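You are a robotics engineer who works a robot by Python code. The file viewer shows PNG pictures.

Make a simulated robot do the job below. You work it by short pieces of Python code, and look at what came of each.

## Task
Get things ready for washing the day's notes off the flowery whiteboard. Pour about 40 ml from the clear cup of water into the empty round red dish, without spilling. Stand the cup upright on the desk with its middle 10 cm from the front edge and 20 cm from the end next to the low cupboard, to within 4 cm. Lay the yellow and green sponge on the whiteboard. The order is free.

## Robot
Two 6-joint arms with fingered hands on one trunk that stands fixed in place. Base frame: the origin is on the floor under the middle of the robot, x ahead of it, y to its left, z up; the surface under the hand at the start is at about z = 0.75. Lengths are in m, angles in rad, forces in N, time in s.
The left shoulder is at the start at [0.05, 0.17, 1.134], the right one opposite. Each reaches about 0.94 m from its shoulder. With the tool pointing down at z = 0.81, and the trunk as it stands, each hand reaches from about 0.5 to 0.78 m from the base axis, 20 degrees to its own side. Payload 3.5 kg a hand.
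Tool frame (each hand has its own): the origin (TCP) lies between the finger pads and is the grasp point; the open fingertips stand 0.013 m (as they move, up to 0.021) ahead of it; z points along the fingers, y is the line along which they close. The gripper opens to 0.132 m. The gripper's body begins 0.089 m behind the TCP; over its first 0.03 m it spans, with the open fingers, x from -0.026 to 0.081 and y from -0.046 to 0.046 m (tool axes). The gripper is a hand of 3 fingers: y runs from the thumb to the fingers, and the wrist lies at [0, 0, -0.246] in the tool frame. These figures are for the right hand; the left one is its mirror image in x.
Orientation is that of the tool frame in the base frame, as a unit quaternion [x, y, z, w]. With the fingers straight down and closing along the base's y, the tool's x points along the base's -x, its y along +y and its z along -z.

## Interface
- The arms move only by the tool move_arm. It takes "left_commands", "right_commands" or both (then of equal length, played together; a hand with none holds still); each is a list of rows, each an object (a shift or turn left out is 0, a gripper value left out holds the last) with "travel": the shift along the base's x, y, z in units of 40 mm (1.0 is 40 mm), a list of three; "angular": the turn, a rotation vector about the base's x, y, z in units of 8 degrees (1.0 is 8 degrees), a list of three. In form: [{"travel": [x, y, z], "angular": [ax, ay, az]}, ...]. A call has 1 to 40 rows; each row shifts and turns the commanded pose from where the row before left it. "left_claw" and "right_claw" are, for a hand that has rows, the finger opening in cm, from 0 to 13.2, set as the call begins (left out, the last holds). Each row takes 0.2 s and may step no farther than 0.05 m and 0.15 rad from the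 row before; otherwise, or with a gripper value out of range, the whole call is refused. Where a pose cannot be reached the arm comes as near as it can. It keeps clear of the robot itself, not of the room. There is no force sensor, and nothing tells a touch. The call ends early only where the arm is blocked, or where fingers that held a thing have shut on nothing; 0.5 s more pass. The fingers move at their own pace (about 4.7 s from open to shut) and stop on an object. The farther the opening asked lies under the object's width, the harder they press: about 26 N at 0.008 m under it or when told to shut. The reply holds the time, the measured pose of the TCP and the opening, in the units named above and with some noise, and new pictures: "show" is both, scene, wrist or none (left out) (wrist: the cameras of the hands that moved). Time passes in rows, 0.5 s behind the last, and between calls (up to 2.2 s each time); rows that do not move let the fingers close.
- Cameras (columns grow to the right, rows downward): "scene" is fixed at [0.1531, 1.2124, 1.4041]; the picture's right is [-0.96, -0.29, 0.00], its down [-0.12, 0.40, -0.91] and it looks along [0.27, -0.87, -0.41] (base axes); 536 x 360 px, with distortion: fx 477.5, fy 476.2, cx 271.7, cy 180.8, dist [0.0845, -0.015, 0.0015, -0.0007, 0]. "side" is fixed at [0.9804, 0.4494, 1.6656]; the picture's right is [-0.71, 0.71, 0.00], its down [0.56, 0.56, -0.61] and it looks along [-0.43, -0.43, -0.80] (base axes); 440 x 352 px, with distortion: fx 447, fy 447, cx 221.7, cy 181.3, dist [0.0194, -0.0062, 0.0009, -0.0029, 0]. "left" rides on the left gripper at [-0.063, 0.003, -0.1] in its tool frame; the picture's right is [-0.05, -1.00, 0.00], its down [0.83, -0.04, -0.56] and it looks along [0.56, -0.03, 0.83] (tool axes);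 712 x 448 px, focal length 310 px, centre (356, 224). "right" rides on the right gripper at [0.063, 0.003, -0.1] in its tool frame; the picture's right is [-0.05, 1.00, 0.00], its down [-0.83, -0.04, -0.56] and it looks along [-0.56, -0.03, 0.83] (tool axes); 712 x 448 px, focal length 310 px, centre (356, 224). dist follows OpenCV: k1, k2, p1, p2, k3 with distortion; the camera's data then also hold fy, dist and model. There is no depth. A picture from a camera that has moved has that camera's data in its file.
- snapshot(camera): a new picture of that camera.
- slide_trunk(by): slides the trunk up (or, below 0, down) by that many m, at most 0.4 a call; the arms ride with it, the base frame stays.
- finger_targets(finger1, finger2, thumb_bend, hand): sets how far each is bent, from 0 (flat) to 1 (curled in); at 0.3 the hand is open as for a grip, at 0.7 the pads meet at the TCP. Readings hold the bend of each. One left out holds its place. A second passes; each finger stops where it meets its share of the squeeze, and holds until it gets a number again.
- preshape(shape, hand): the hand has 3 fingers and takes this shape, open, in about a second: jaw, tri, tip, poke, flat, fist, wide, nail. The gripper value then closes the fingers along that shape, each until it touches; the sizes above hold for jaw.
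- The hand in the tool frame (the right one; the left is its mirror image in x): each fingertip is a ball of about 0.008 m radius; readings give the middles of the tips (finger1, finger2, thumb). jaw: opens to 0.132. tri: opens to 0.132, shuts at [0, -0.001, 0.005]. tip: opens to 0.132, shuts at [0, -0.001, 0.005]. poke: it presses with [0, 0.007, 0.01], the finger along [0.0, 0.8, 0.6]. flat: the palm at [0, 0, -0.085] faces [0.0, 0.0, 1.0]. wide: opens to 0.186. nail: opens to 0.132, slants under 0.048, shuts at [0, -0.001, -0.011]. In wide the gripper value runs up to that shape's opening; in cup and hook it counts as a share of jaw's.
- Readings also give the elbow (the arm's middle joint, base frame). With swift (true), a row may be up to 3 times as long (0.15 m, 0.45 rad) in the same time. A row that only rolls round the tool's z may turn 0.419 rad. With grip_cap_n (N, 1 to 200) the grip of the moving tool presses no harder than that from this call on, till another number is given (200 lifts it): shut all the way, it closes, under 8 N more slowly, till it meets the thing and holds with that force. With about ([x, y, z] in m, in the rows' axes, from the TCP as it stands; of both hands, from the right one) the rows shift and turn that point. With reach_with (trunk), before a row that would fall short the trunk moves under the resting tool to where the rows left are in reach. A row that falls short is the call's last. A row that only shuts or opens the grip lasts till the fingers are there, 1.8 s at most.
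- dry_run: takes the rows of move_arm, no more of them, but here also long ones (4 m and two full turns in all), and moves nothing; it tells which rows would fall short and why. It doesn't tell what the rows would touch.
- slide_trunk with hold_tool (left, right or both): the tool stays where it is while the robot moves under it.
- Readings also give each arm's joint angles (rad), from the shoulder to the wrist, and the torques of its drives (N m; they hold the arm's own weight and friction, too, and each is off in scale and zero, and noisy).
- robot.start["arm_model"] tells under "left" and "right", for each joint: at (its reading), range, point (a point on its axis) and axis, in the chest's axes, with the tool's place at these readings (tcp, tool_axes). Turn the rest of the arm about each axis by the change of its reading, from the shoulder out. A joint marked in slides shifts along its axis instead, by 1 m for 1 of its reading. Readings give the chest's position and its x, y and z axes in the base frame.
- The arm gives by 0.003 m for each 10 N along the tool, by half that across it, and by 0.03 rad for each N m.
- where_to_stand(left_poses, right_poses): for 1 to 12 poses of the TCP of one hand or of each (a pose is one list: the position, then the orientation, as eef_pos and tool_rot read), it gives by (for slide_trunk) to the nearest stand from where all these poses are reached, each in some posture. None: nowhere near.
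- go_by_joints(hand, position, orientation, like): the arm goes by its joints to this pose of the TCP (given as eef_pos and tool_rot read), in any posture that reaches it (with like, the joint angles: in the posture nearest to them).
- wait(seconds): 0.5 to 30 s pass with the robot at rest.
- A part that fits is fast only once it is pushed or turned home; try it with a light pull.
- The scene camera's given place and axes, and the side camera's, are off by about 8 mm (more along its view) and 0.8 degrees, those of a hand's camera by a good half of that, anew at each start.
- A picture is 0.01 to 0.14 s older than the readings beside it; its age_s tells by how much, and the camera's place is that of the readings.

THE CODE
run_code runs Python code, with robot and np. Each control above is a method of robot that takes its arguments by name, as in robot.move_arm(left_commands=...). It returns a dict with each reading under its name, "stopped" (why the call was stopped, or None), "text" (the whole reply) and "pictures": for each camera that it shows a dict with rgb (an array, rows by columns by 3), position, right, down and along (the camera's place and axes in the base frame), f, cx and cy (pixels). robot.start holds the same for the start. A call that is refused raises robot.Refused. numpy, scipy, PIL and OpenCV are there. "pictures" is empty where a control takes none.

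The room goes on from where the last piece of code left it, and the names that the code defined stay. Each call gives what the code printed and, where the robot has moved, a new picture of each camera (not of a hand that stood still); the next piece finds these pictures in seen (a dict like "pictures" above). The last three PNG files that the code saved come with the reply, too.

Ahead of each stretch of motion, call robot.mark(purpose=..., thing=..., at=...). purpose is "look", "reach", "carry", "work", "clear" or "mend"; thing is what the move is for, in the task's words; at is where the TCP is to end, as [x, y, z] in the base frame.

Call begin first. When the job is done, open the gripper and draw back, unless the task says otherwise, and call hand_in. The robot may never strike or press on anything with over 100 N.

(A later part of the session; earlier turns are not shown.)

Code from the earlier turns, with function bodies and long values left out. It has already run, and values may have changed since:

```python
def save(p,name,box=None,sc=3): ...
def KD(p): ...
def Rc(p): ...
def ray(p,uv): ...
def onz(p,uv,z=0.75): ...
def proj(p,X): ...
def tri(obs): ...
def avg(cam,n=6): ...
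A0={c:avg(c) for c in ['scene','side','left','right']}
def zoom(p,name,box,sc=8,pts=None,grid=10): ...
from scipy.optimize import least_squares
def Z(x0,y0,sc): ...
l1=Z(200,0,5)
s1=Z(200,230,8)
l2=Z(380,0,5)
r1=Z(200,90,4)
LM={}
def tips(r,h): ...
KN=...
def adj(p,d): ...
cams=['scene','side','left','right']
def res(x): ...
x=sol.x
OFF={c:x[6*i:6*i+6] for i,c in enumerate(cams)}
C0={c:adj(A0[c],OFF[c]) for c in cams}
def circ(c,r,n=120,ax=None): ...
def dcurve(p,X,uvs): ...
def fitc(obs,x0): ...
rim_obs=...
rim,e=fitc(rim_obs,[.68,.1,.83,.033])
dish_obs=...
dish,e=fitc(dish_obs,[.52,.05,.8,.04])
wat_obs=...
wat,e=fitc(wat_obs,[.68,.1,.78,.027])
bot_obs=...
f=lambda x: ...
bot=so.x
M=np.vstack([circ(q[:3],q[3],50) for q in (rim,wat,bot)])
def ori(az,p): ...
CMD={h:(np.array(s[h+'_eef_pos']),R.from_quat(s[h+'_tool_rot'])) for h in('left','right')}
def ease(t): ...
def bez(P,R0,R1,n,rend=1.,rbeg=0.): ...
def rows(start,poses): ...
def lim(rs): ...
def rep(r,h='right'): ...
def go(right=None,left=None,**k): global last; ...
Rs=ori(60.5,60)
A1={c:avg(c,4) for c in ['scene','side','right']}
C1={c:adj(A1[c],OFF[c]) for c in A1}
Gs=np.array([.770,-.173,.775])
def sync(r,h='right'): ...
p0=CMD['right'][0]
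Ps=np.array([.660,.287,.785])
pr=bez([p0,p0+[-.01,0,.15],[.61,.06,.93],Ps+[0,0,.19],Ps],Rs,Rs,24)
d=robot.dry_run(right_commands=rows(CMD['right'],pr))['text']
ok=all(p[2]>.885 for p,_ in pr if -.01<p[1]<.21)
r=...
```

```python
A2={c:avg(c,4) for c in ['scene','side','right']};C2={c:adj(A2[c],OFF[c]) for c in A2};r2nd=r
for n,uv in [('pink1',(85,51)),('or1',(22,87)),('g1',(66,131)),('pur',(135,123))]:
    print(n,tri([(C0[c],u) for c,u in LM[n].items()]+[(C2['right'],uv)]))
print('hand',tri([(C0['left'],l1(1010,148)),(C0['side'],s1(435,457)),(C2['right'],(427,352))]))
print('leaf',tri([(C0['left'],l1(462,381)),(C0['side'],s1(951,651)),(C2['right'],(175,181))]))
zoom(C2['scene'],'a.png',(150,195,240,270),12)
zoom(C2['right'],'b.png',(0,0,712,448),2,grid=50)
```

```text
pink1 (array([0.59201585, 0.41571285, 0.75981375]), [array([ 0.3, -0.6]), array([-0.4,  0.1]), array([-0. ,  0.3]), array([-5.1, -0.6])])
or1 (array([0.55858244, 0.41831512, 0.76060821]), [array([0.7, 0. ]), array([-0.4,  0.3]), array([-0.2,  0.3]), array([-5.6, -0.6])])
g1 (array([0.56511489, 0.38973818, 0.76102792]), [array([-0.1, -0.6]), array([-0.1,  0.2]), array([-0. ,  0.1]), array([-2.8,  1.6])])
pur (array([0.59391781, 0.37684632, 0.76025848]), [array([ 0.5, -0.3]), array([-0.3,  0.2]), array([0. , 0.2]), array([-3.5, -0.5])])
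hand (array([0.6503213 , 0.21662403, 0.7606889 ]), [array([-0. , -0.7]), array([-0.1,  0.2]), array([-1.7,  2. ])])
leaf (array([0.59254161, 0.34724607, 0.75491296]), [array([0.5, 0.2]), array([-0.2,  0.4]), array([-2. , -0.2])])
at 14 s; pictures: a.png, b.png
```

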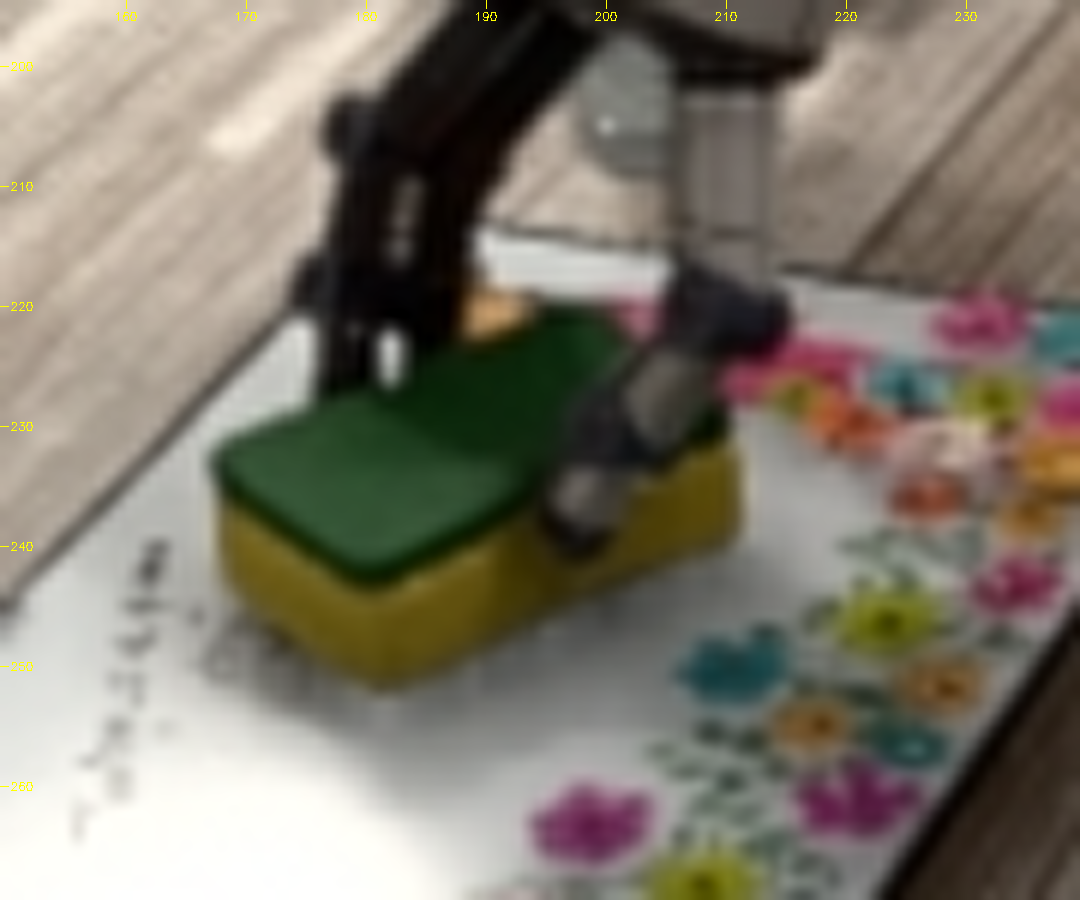

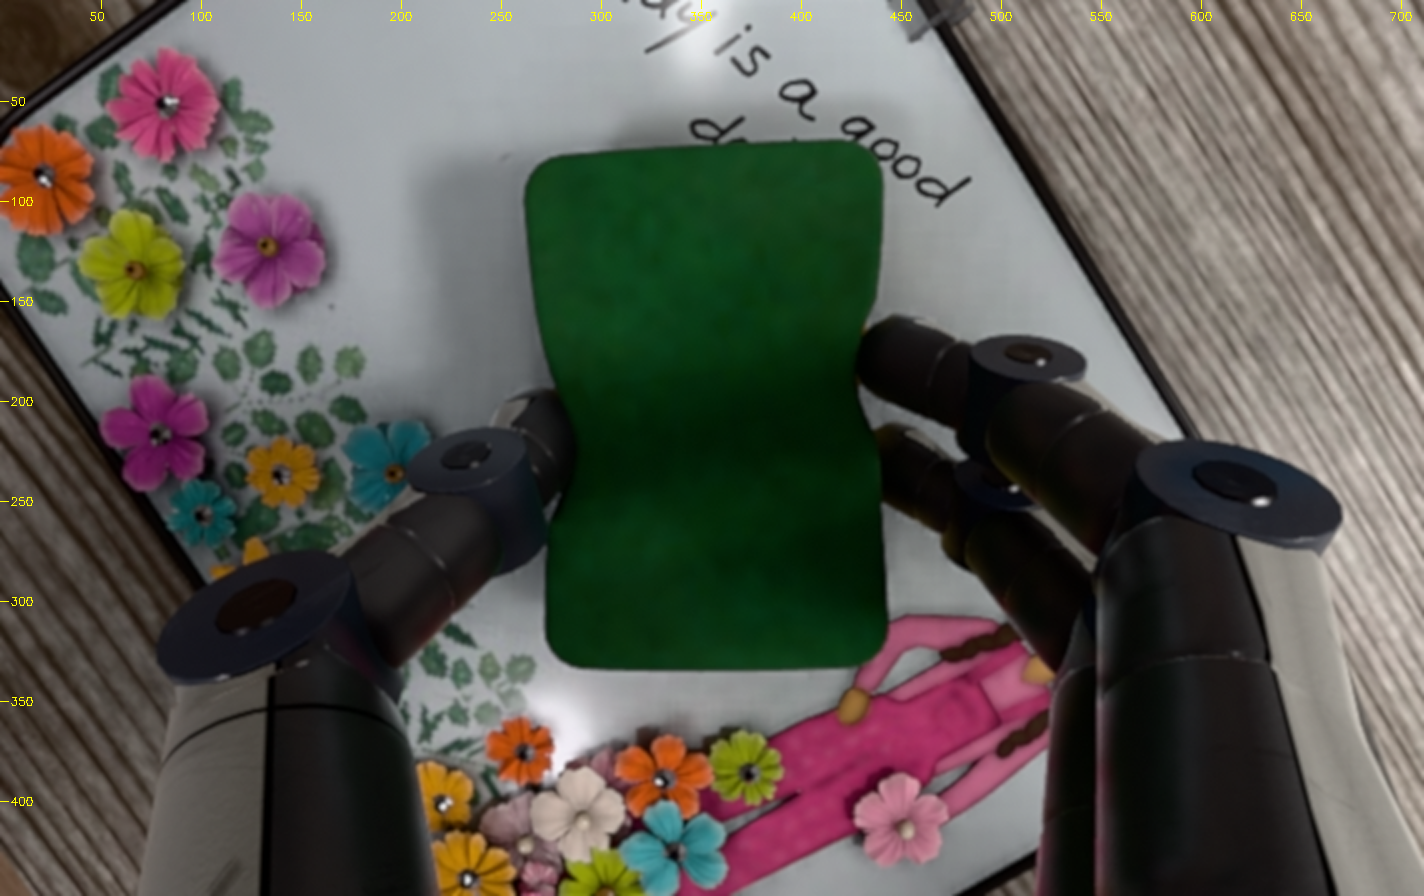

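```python
AZ=80;P0=25
Rg=ori(AZ,P0);zg=Rg.apply([0,0,1]);Gc=np.array([.700,.1015,.797])
p0=CMD['right'][0]+[0,0,-.002]
pre=Gc-.09*zg
pr=bez([p0,p0+[-.01,-.025,.16],[.67,.12,.93],pre+[0,-.02,.11],pre],Rs,Rg,22,rbeg=.2)
print([p.round(3).tolist() for p,_ in pr]);print(lim(rows(CMD['right'],pr)))
d=robot.dry_run(right_commands=rows(CMD['right'],pr))['text'];print(d)
ok=all(p[2]>.885 for p,_ in pr if .05<p[1]<.2)
if 'fall short' not in d and ok:
    robot.mark(purpose='clear',thing='yellow and green sponge',at=p0.tolist())
    r=go([(p0,Rs)]*5,right_claw=9.0)
    robot.mark(purpose='reach',thing='clear cup of water',at=Gc.tolist())
    r=go(pr,right_claw=10.0)
```

```text
[[0.66, 0.287, 0.785], [0.659, 0.285, 0.792], [0.659, 0.283, 0.803], [0.658, 0.279, 0.817], [0.658, 0.273, 0.833], [0.658, 0.263, 0.851], [0.658, 0.249, 0.869], [0.659, 0.232, 0.886], [0.661, 0.21, 0.9], [0.663, 0.186, 0.91], [0.666, 0.16, 0.918], [0.669, 0.133, 0.922], [0.672, 0.107, 0.922], [0.676, 0.082, 0.92], [0.679, 0.058, 0.913], [0.682, 0.039, 0.901], [0.684, 0.026, 0.886], [0.685, 0.02, 0.87], [0.686, 0.019, 0.855], [0.686, 0.02, 0.844], [0.686, 0.021, 0.837], [0.686, 0.021, 0.835]]
(np.float64(0.027061900408022598), np.float64(0.05924279140692044))
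every row is in reach
right fingertips at the last pose, as now bent (base frame): [[0.718, 0.025, 0.843], [0.719, 0.016, 0.821], [0.653, 0.032, 0.832]]
stopped None t 14.9 pos [0.6593, 0.2882, 0.7819] cmd [0.66  0.287 0.783] rot err deg [0.12 0.13 0.11] w 0.0862
 tips [[0.0112, 0.0531, 0.004], [-0.012, 0.0536, 0.0048], [0.0006, -0.0554, 0.0045]] q [-0.567, 1.363, 0.0, 0.244, 0.304, -0.916, 0.949] tau [0.26, 18.73, 0.82, -4.31, 0.08, 0.36, -0.33] chest [0.0007, 0.0007, 1.134]
stopped None t 19.6 pos [0.6863, 0.0224, 0.8353] cmd [0.6858 0.0212 0.835 ] rot err deg [-0.39  0.08  0.12] w 0.0976
 tips [[0.0115, 0.0582, 0.0046], [-0.0122, 0.058, 0.0049], [0.0008, -0.0591, 0.0041]] q [0.047, 1.258, 0.0, 0.206, 1.178, -1.326, -0.237] tau [0.5, 16.68, 0.79, -6.82, 0.61, -0.21, -0.31] chest [0.0008, 0.0002, 1.134]
at 20 s; pictures: scene, right, side
```

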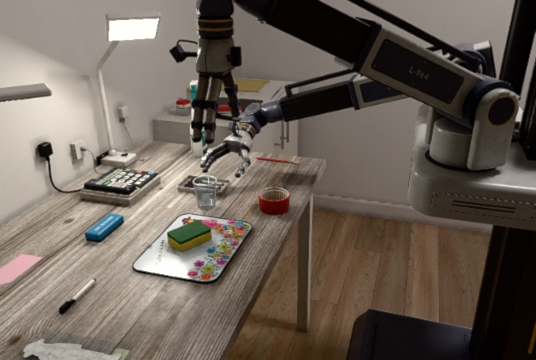

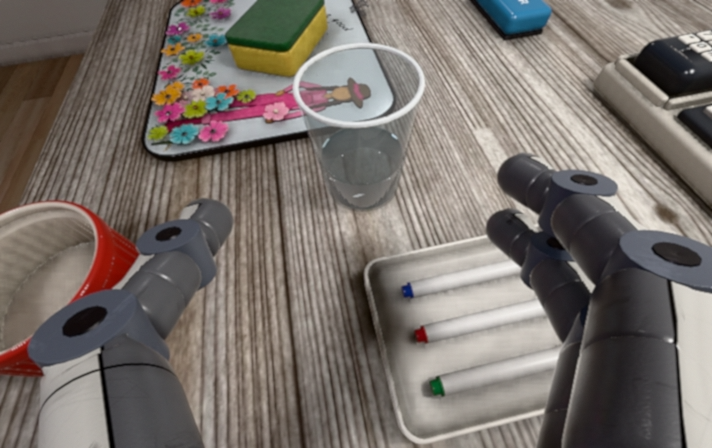

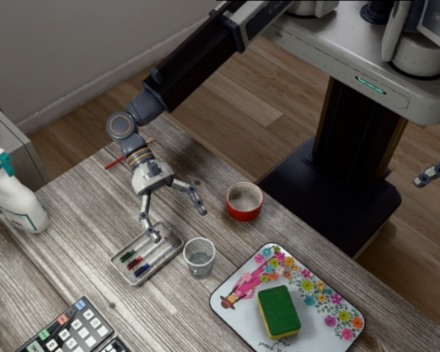

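```python
A3={c:avg(c,8) for c in ['scene','side','right']};C3={c:adj(A3[c],OFF[c]) for c in A3};r3rd=r
zoom(C3['right'],'a.png',(280,35,440,220),7)
def stretch(p,lo,hi):
    q=dict(p);q['rgb']=np.clip((p['rgb'].astype(float)-lo)*255/(hi-lo),0,255).astype(np.uint8);return q
zoom(stretch(C3['right'],50,170),'b.png',(305,115,420,220),11)
zoom(C3['right'],'c.png',(280,35,440,220),7,pts=proj(C3['right'],M))
```

```text
at 20 s; pictures: a.png, b.png, c.png
```

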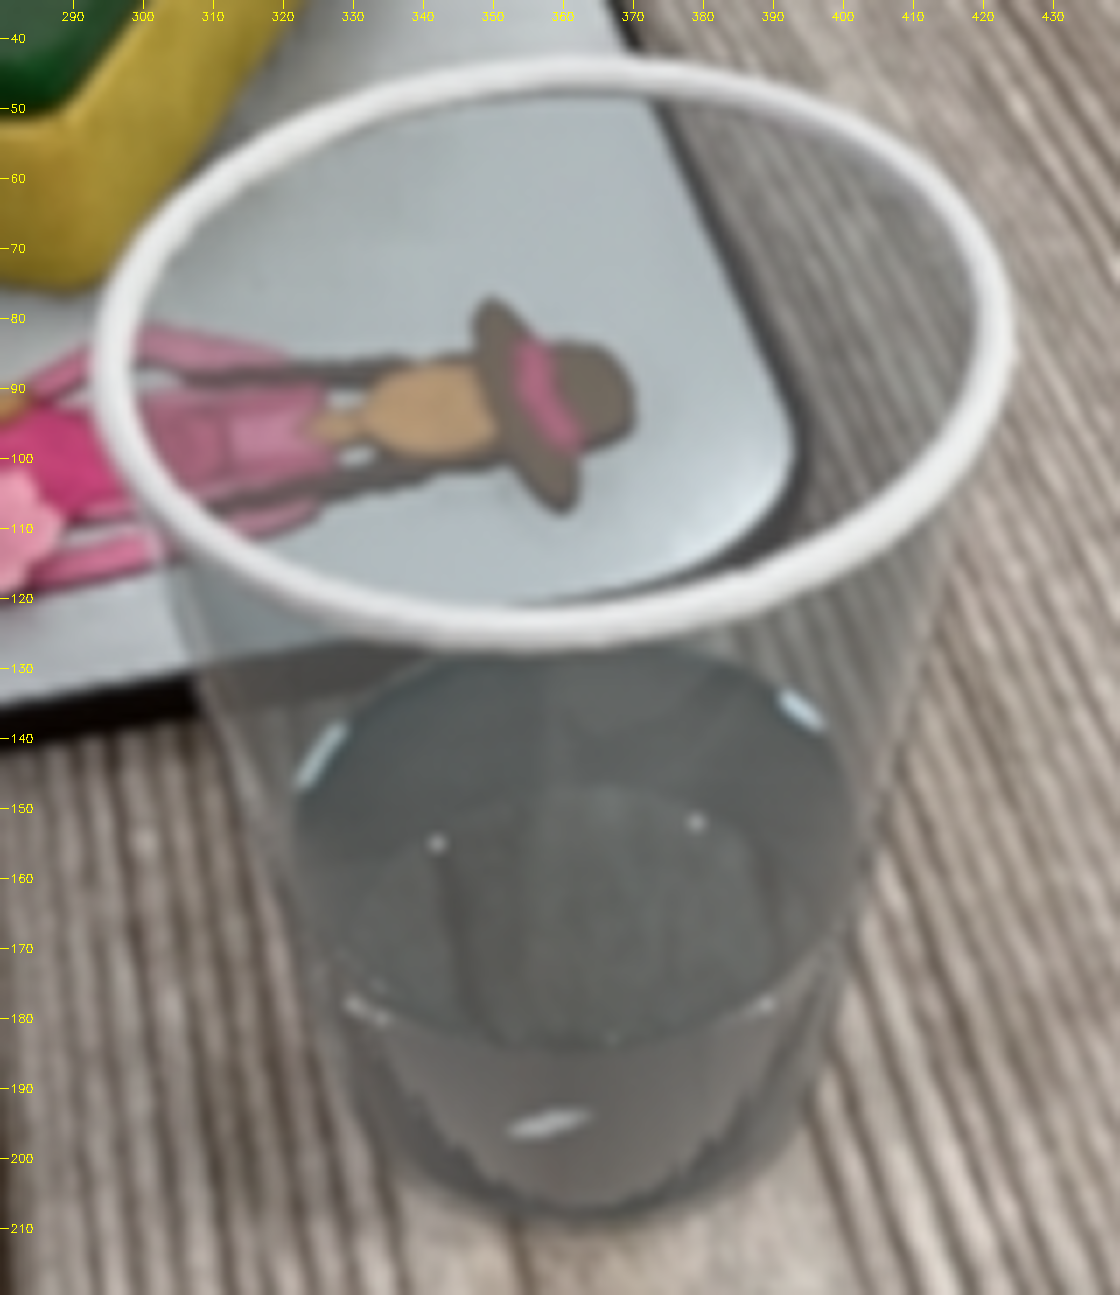

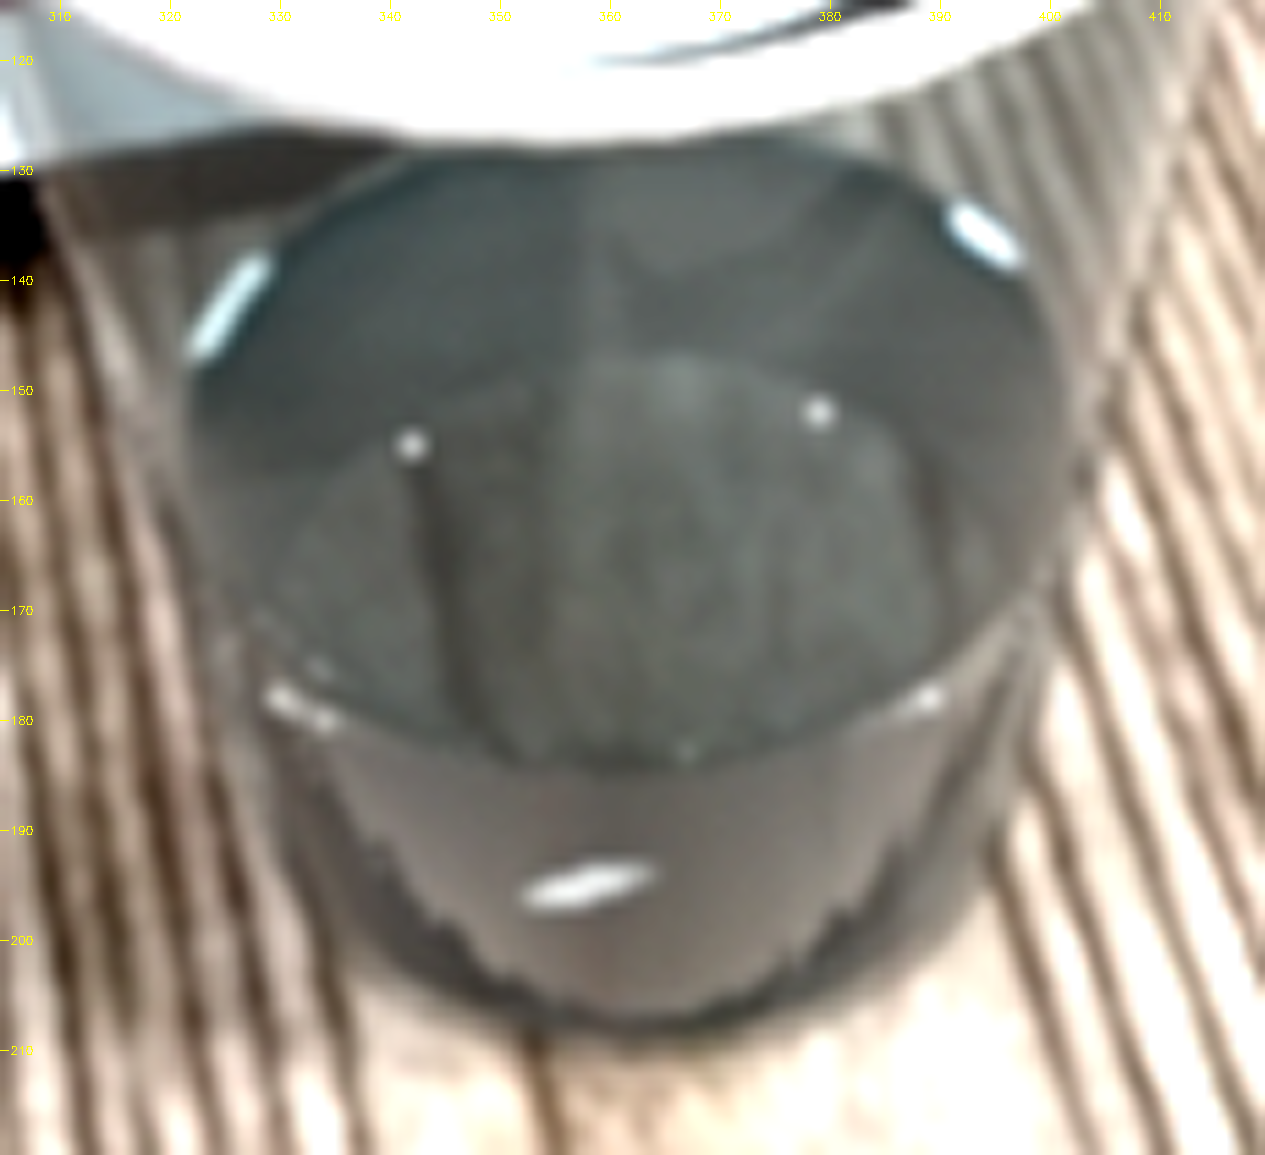

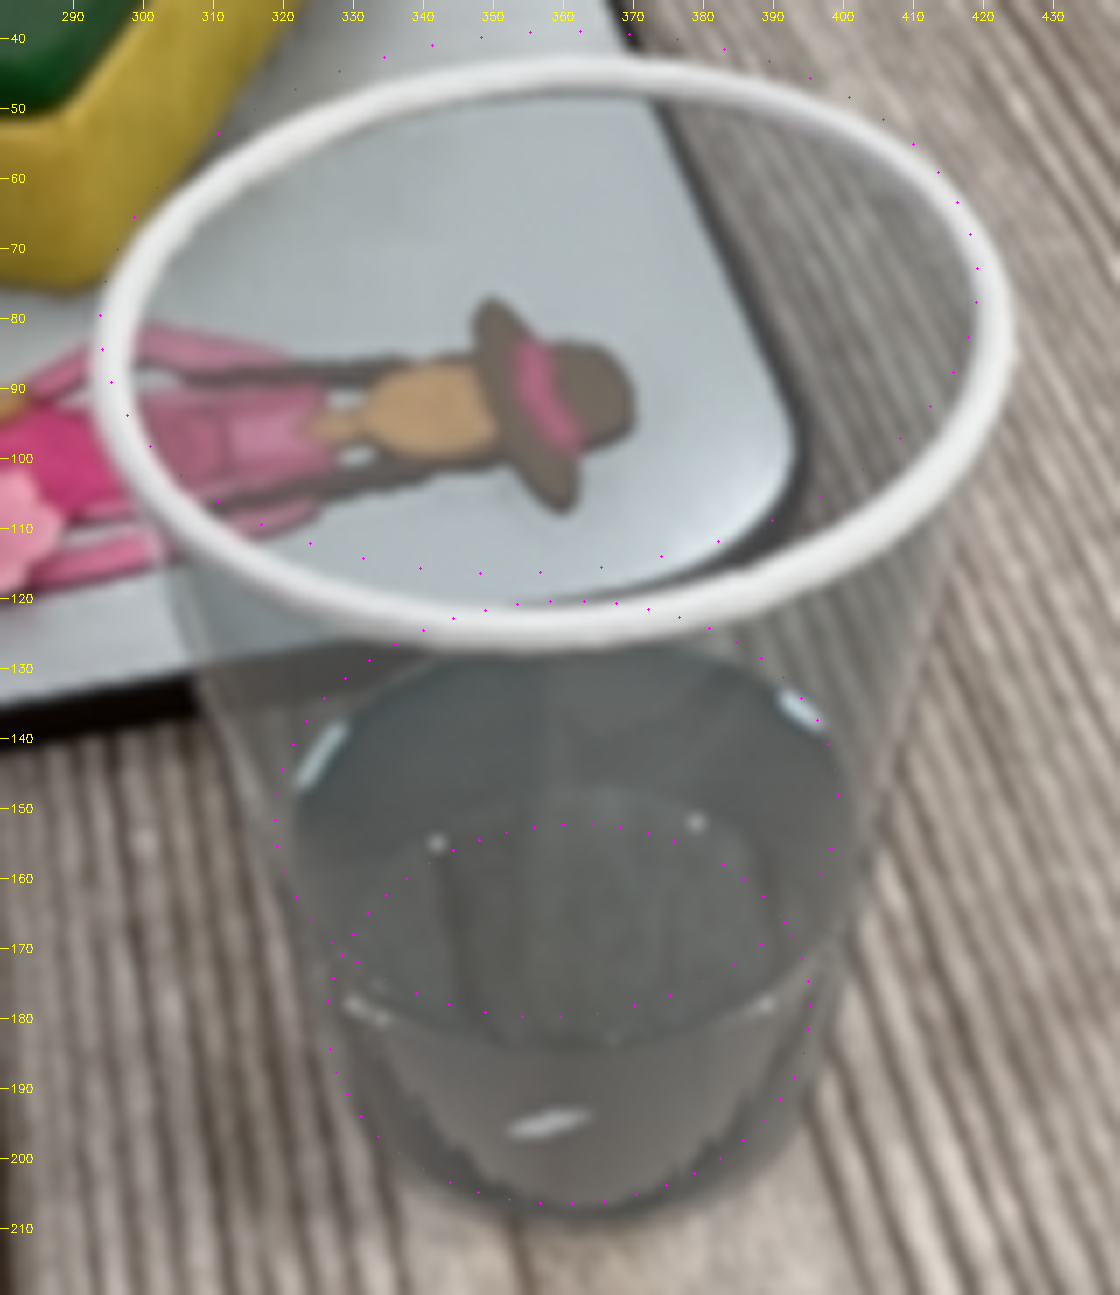

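```python
zoom(C3['right'],'a.png',(140,0,300,165),7)
zoom(C3['right'],'b.png',(0,190,150,390),6)
zoom(C3['right'],'c.png',(350,240,480,410),6)
```

```text
at 20 s; pictures: a.png, b.png, c.png
```

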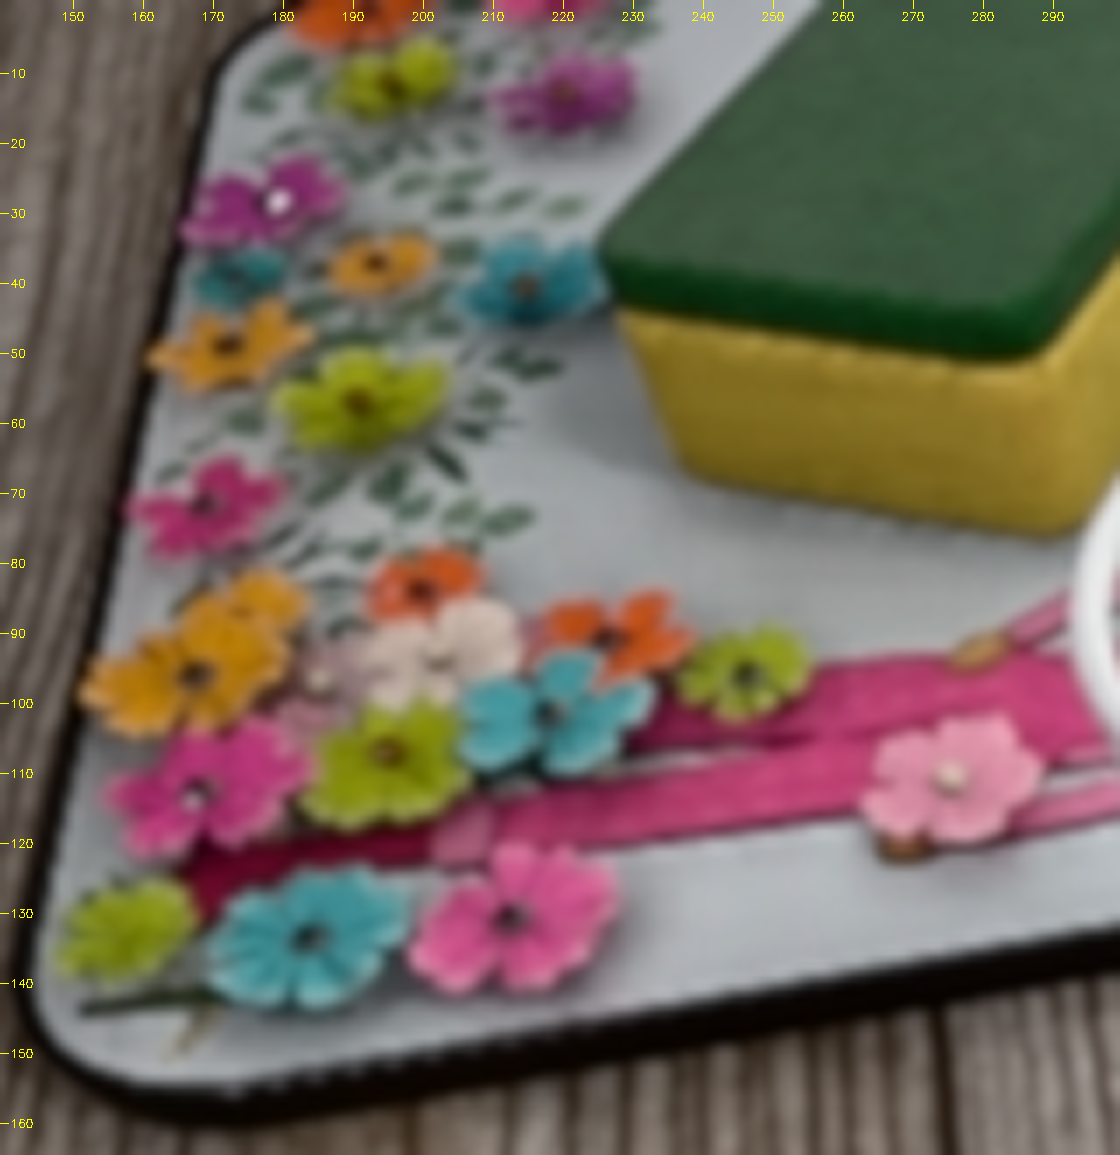

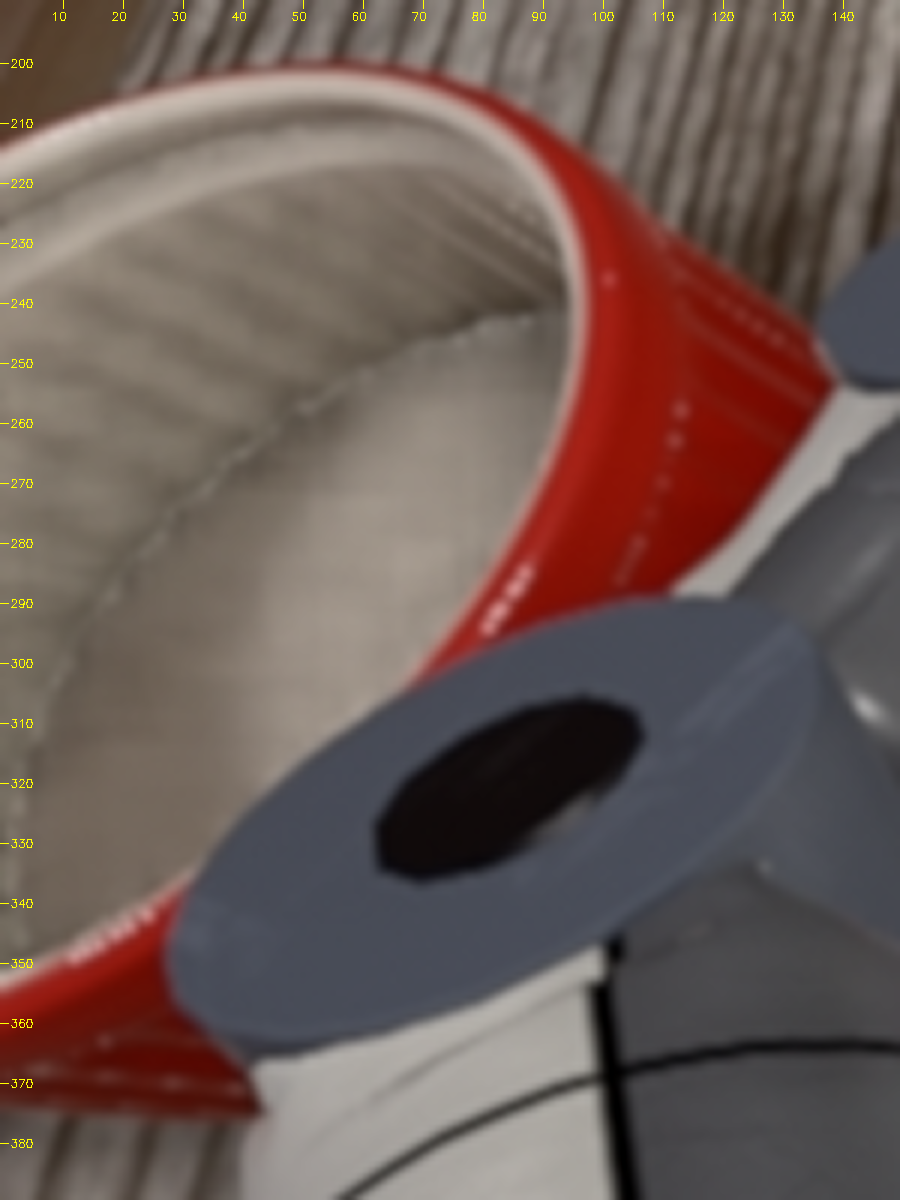

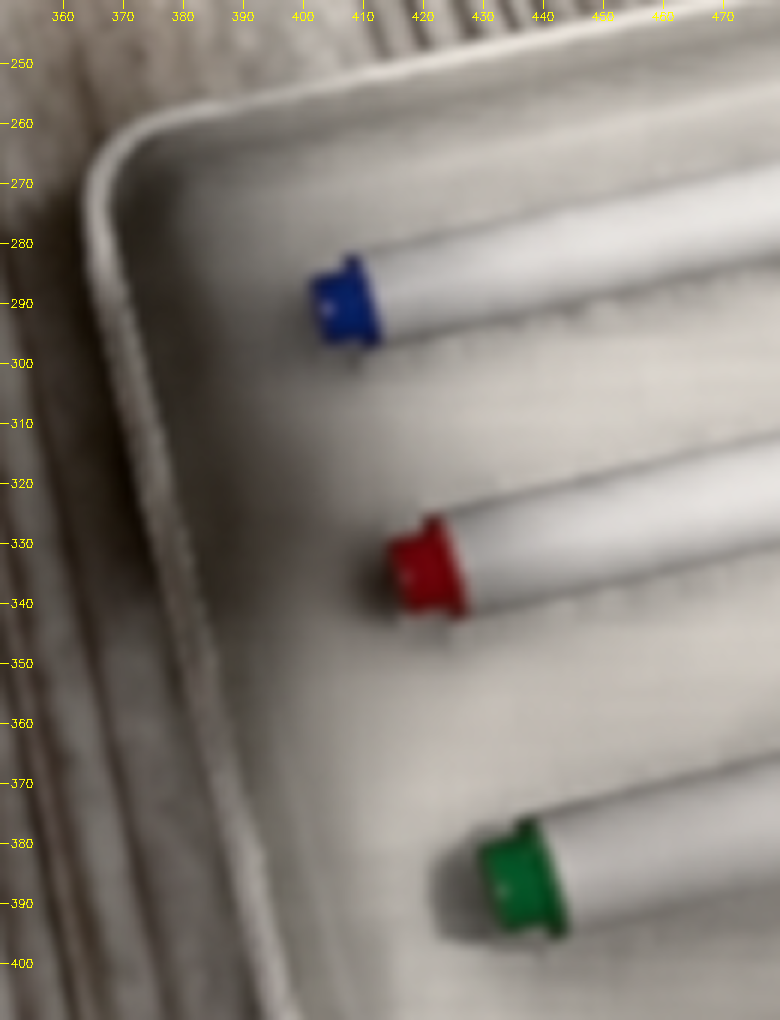

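```python
a3=Z(140,0,7);b3=Z(0,190,6);c3_=Z(350,240,6);d3=Z(280,35,7);e3=Z(305,115,11);a2=Z(0,0,2);a1=Z(100,0,3)
for n,u in dict(g1=(393,86),pur=(566,93),teal=(526,286),g2=(359,402),mag=(205,502),pink2=(510,917),teal2=(311,936),g3=(389,752)).items():LM[n]['r3']=a3(*u)
for n,u in dict(pb=(346,304),pr=(427,570),pg=(522,882)).items():LM[n]['r3']=c3_(*u)
for n,u in dict(pink1=(167,104),or1=(43,176),g1=(135,270),pur=(267,246),teal=(393,473)).items():LM[n]['r2']=a2(*u)
LM['g4']={'left':l1(995,291),'side':s1(513,385),'r3':a3(746,675),'r2':a2(749,772)}
LM['lp']={'left':l1(1136,180),'r3':a3(951,775),'r2':a2(905,830)}
LM['t3']={'left':l1(1008,402),'r3':a3(551,714),'r2':a2(675,852)}
LM['pg']['r1']=a1(86,47);LM['brush']['r1']=a1(698,1210)
names=list(LM)
V={'scene':('scene',A0['scene']),'side':('side',A0['side']),'left':('left',A0['left']),'right':('right',A0['right']),'r1':('right',A1['right']),'r2':('right',A2['right']),'r3':('right',A3['right'])}
CO={'rim':[('side',rim_obs[0][1]),('scene',rim_obs[1][1]),('right',rim_obs[2][1]),('left',rim_obs[3][1]),('r3',[d3(*a) for a in [(113,360),(150,245),(280,142),(420,91),(580,75),(740,90),(880,150),(970,235),(996,330),(950,462),(830,560),(680,611),(530,629),(370,611),(230,556),(140,465)]])],
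'wat':[('side',wat_obs[0][1]),('right',wat_obs[1][1]),('r3',[e3(*a) for a in [(186,420),(320,208),(400,155),(870,166),(1035,295),(1063,400),(1020,595),(850,718),(620,771),(420,735),(290,650)]])],
'bot':[('side',bot_obs[0][1]),('right',bot_obs[1][1]),('scene',bot_obs[2][1]),('r3',[e3(*a) for a in [(380,945),(460,1003),(630,1047),(780,1018),(880,965)]])],
'dish':[('side',dish_obs[0][1]),('scene',dish_obs[1][1]),('left',dish_obs[2][1]),('r3',[b3(*a) for a in [(5,152),(150,96),(320,73),(480,115),(560,200),(583,310),(550,470),(480,590),(150,893),(10,982)]])],
'dfl':[('r3',[b3(*a) for a in [(540,315),(420,345),(300,408),(200,495),(100,612),(40,730),(12,850)]]),('left',[l2(*a) for a in [(755,720),(745,770),(710,825),(650,865),(580,880)]])]}
cn=list(CO);rv=['right','r1','r2','r3']
def camsx(x):
    C={}
    for v,(c,p) in V.items():
        i=cams.index(c);d=x[6*i:6*i+6].copy()
        if v in rv: j=rv.index(v);d=d+x[25+6*j:31+6*j]
        C[v]=adj(p,d)
    return C
def res(x):
    C=camsx(x);r=[]
    for i,c in enumerate(cams):
        k=1 if i<2 else .55
        r+=list(x[6*i:6*i+6]/(k*np.array([.005,.005,.009,.009,.009,.009])))
    o=25+6*len(rv)
    r+=list((x[25:o].reshape(-1,6)/np.array([.0006]*3+[.002]*3)).ravel())
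    Q=x[o:o+4*len(cn)].reshape(-1,4);X=x[o+4*len(cn):].reshape(-1,3);zt=x[24]
    for v in C:
        js=[j for j,n in enumerate(names) if v in LM[n]]
        if js: r+=list(((proj(C[v],X[js])-np.array([LM[names[j]][v] for j in js]))/(.8 if v in rv[1:] else .4)).ravel())
    for j,n in enumerate(names):
        if n in('knot','corner'): r.append((X[j,2]-zt)/.0005)
        if n in('brush','brush2'): r.append((X[j,2]-zt-.0035)/.001)
    r.append((zt-.75)/.005)
    for c,Y,uv in KN: r+=list((proj(C[c],Y)[0]-uv)/1.)
    for k,n in enumerate(cn):
        for v,u in CO[n]: r+=list(np.array(dcurve(C[v],circ(Q[k,:3],Q[k,3]),np.array(u)))/.5)
    r+=list((Q[0,:2]-Q[1,:2])/.0002)+list((Q[0,:2]-Q[2,:2])/.0002)+[(Q[2,2]-zt-.0005)/.0007]+list((Q[3,:2]-Q[4,:2])/.0004)
    return np.array(r)
Cn={v:adj(p,OFF[c]) for v,(c,p) in V.items()}
x0=np.r_[x[:25],np.zeros(24),rim,wat,bot,dish,[.5115,.054,.758,.036],np.concatenate([tri([(Cn[c],uv) for c,uv in LM[n].items()])[0] for n in names])]
sol2=least_squares(res,x0,x_scale=.001,max_nfev=12);y=sol2.x
print(sol2.cost,len(sol2.fun),y[24]);print(y[:24].reshape(4,6).round(4));print(y[25:49].reshape(-1,6).round(4))
Q=y[49:69].reshape(-1,4)
for n,q in zip(cn,Q):print(n,q.round(4))
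print(dict(zip(names,y[69:].reshape(-1,3).round(4).tolist())))
OFF={c:y[6*i:6*i+6] for i,c in enumerate(cams)};CB=camsx(y)
```

```text
69.14534571823386 364 0.7515676145329537
[[-0.0002  0.0023 -0.0045  0.0094  0.0069 -0.0049]
 [ 0.001   0.0011 -0.005   0.0044  0.0008 -0.0026]
 [-0.0038 -0.      0.0077  0.0002  0.0072 -0.0021]
 [-0.0019 -0.0015  0.0038  0.0038 -0.0029 -0.0094]]
[[-0.0001 -0.0001  0.0008  0.0005  0.0009 -0.001 ]
 [ 0.0003  0.     -0.      0.0004 -0.0007 -0.0008]
 [-0.0002  0.0007  0.0002  0.0011  0.0002  0.    ]
 [-0.0001 -0.0006 -0.001  -0.0014 -0.0008  0.0003]]
rim [0.7009 0.1023 0.8354 0.032 ]
wat [0.7008 0.1023 0.7838 0.0261]
bot [0.701  0.1023 0.7521 0.0238]
dish [0.5108 0.0554 0.7975 0.0422]
dfl [0.5106 0.0552 0.7588 0.0379]
{'pink1': [0.592, 0.4175, 0.7572], 'or1': [0.5588, 0.4202, 0.7577], 'g1': [0.5648, 0.3911, 0.7581], 'pur': [0.5939, 0.3787, 0.7583], 'teal': [0.5891, 0.3207, 0.7585], 'g2': [0.5661, 0.296, 0.7585], 'mag': [0.5458, 0.2772, 0.7588], 'pink2': [0.5917, 0.179, 0.76], 'teal2': [0.5688, 0.1808, 0.7609], 'g3': [0.5767, 0.2108, 0.7617], 'knot': [0.5403, -0.081, 0.7516], 'brush': [0.6802, -0.2832, 0.7549], 'brush2': [0.5591, -0.2793, 0.7549], 'pg': [0.7077, -0.0359, 0.7595], 'pr': [0.7077, -0.0109, 0.7597], 'pb': [0.7077, 0.0143, 0.7597], 'corner': [0.4411, -0.3489, 0.7516], 'g4': [0.6204, 0.2173, 0.7592], 'lp': [0.6447, 0.1878, 0.7616], 't3': [0.5966, 0.2115, 0.7623]}
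at 20 s; pictures: none, as the robot has not moved
```

```python
Gc=np.array([.701,.1023,.794])-.004*zg
sync(last)
robot.mark(purpose='reach',thing='clear cup of water',at=Gc.tolist())
r=go(bez([CMD['right'][0],Gc],Rg,Rg,9),right_claw=7.6)
print(tips(r,'right'))
A4={c:avg(c,8) for c in ['scene','side','right']};C4={c:adj(A4[c],OFF[c]) for c in A4};r4th=r
M=np.vstack([circ(q[:3],q[3],60) for q in Q[:3]])
zoom(C4['right'],'a.png',(200,0,520,300),4,pts=np.vstack([proj(C4['right'],M),proj(C4['right'],tips(r,'right'))]),grid=20)
```

```text
stopped None t 21.9 pos [0.7001, 0.0987, 0.7945] cmd [0.7004 0.0987 0.7957] rot err deg [-0.46  0.01  0.07] w 0.0756
 tips [[0.012, 0.0454, 0.0055], [-0.0121, 0.0452, 0.0049], [0.0003, -0.047, 0.0035]] q [-0.08, 1.208, 0.0, 0.234, 1.22, -1.196, -0.239] tau [0.08, 17.17, 0.86, -7.88, 0.68, -0.19, -0.35] chest [0.0008, 0.0003, 1.134]
[[0.74655598 0.10084741 0.80302296]
 [0.74450407 0.09013993 0.78152065]
 [0.65437215 0.11004222 0.79321235]]
at 22 s; pictures: scene, right, side, a.png
```

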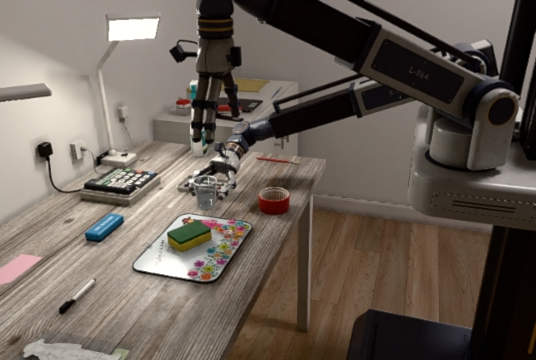

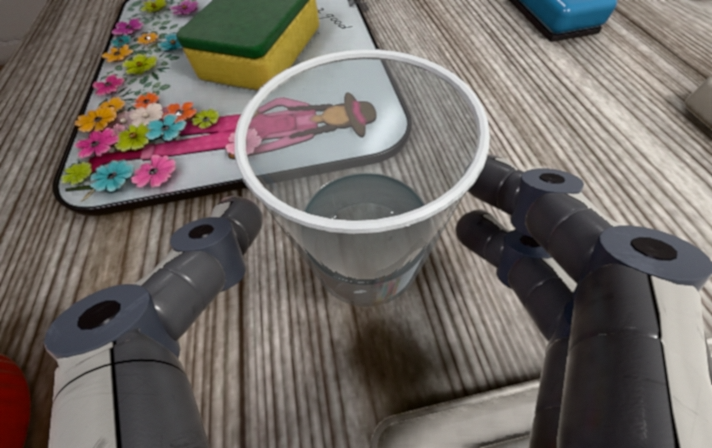

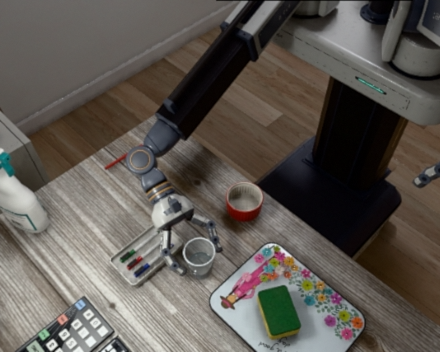

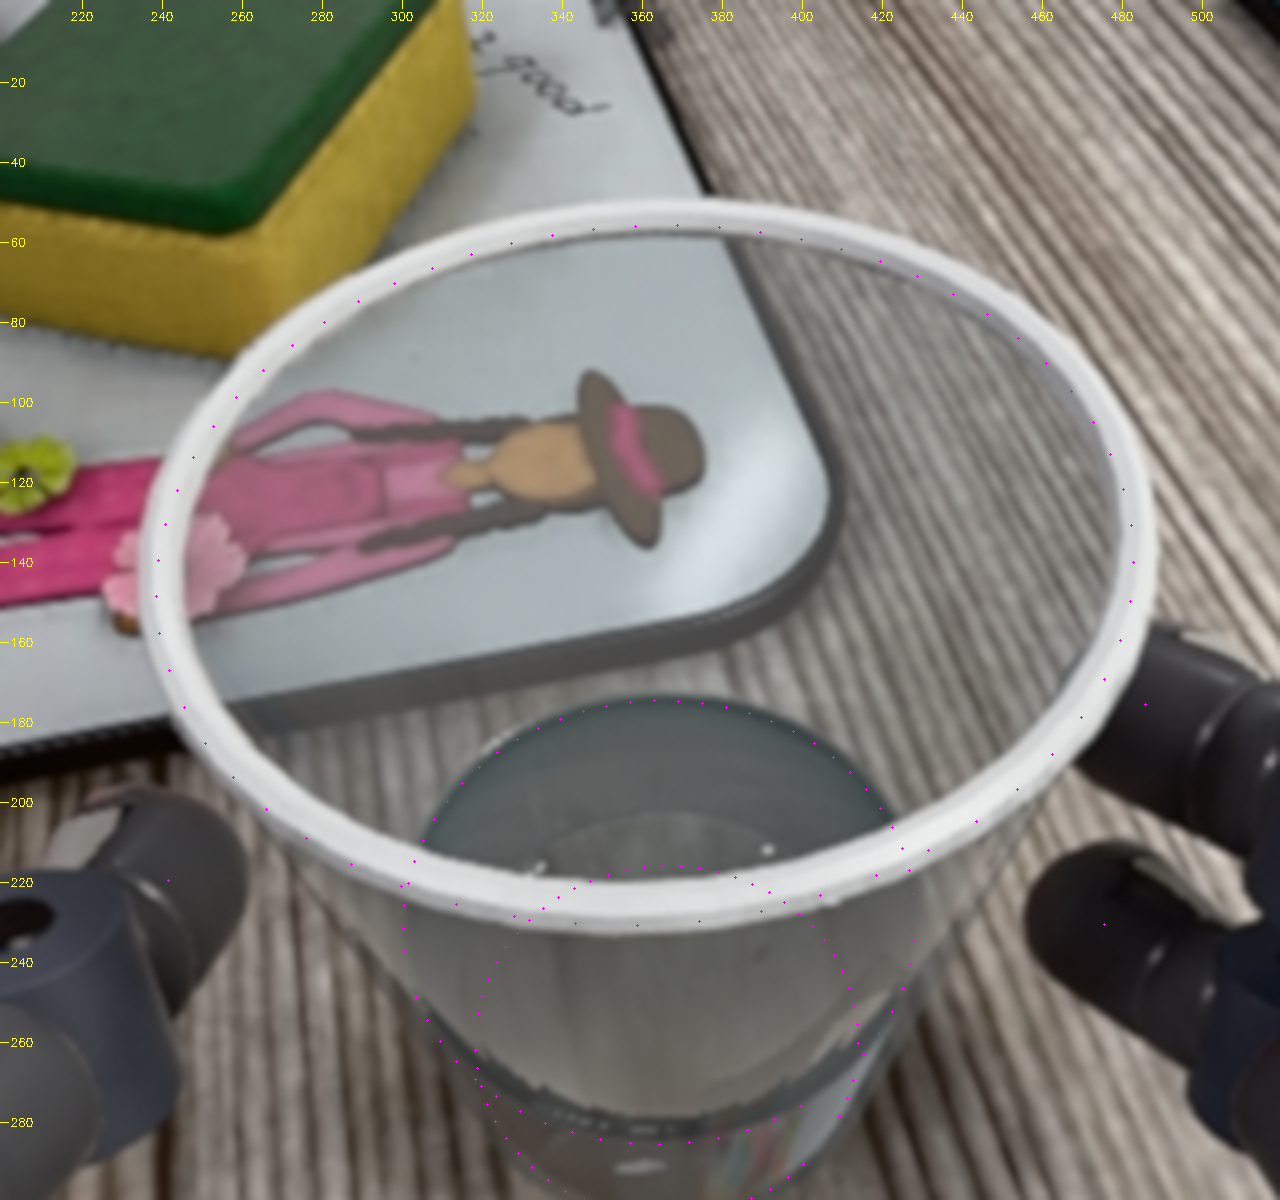

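```python
r=go([CMD['right']]*6,right_claw=4.6,grip_cap_n=6)
print(tips(r,'right'));print(r['text'])
A5={c:avg(c,8) for c in ['right']};C5={c:adj(A5[c],OFF[c]) for c in A5};r5th=r
zoom(C5['right'],'a.png',(200,20,520,320),4,pts=np.vstack([proj(C5['right'],M),proj(C5['right'],tips(r,'right'))]),grid=20)
zoom(stretch(C4['right'],40,180),'b.png',(280,160,450,320),7,grid=10)
```

```text
stopped None t 23.6 pos [0.7002, 0.0986, 0.7944] cmd [0.7004 0.0987 0.7957] rot err deg [-0.5   0.06  0.01] w 0.0536
 tips [[0.0115, 0.0347, 0.0048], [-0.0126, 0.0339, 0.0053], [-0.0001, -0.0361, 0.0038]] q [-0.08, 1.208, 0.0, 0.234, 1.22, -1.196, -0.239] tau [0.14, 17.77, 0.86, -7.62, 0.81, -0.29, -0.34] chest [0.0009, 0.0003, 1.134]
[[0.73598059 0.10172455 0.80272867]
 [0.73348098 0.09208636 0.78076148]
 [0.66523555 0.1081973  0.79265681]]
clock: 23.6
left_eef_pos: [0.4898, 0.4518, 1.1343]
left_tool_rot: [0.0, 1.0, 0.002, 0.004]
left_width: 0.1319
left_shape: jaw
left_bend: [0.3, 0.3, 0.3]
left_fingertips: [[-0.0119, 0.0747, 0.0053], [0.0111, 0.0742, 0.005], [0.0003, -0.0749, 0.0032]]
left_joint angles: [0.574, 2.019, 0.0, 0.155, 0.002, -2.011, 0.997]
left_joint torques: [-0.43, 13.68, -0.52, 10.68, 0.09, 0.16, -0.08]
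left_elbow: [0.4097, 0.4021, 1.3389]
right_eef_pos: [0.7002, 0.0986, 0.7944]
right_tool_rot: [0.648, 0.544, 0.409, -0.343]
right_width: 0.0536
right_shape: jaw
right_bend: [0.54, 0.54, 0.54]
right_fingertips: [[0.0115, 0.0347, 0.0048], [-0.0126, 0.0339, 0.0053], [-0.0001, -0.0361, 0.0038]]
right_joint angles: [-0.08, 1.208, 0.0, 0.234, 1.22, -1.196, -0.239]
right_joint torques: [0.14, 17.77, 0.86, -7.62, 0.81, -0.29, -0.34]
right_elbow: [0.5675, -0.1287, 0.9378]
right joints allow a turn about the tool's z of: [3.142, -2.618]
trunk travel left (down, up): [-0.619, 0.091]
chest position: [0.0009, 0.0003, 1.134]
chest axes: [[1.0, 0.0, -0.001], [0.0, 1.0, -0.0005], [0.001, 0.0005, 1.0]]
at 24 s; pictures: scene, right, side, a.png, b.png
```

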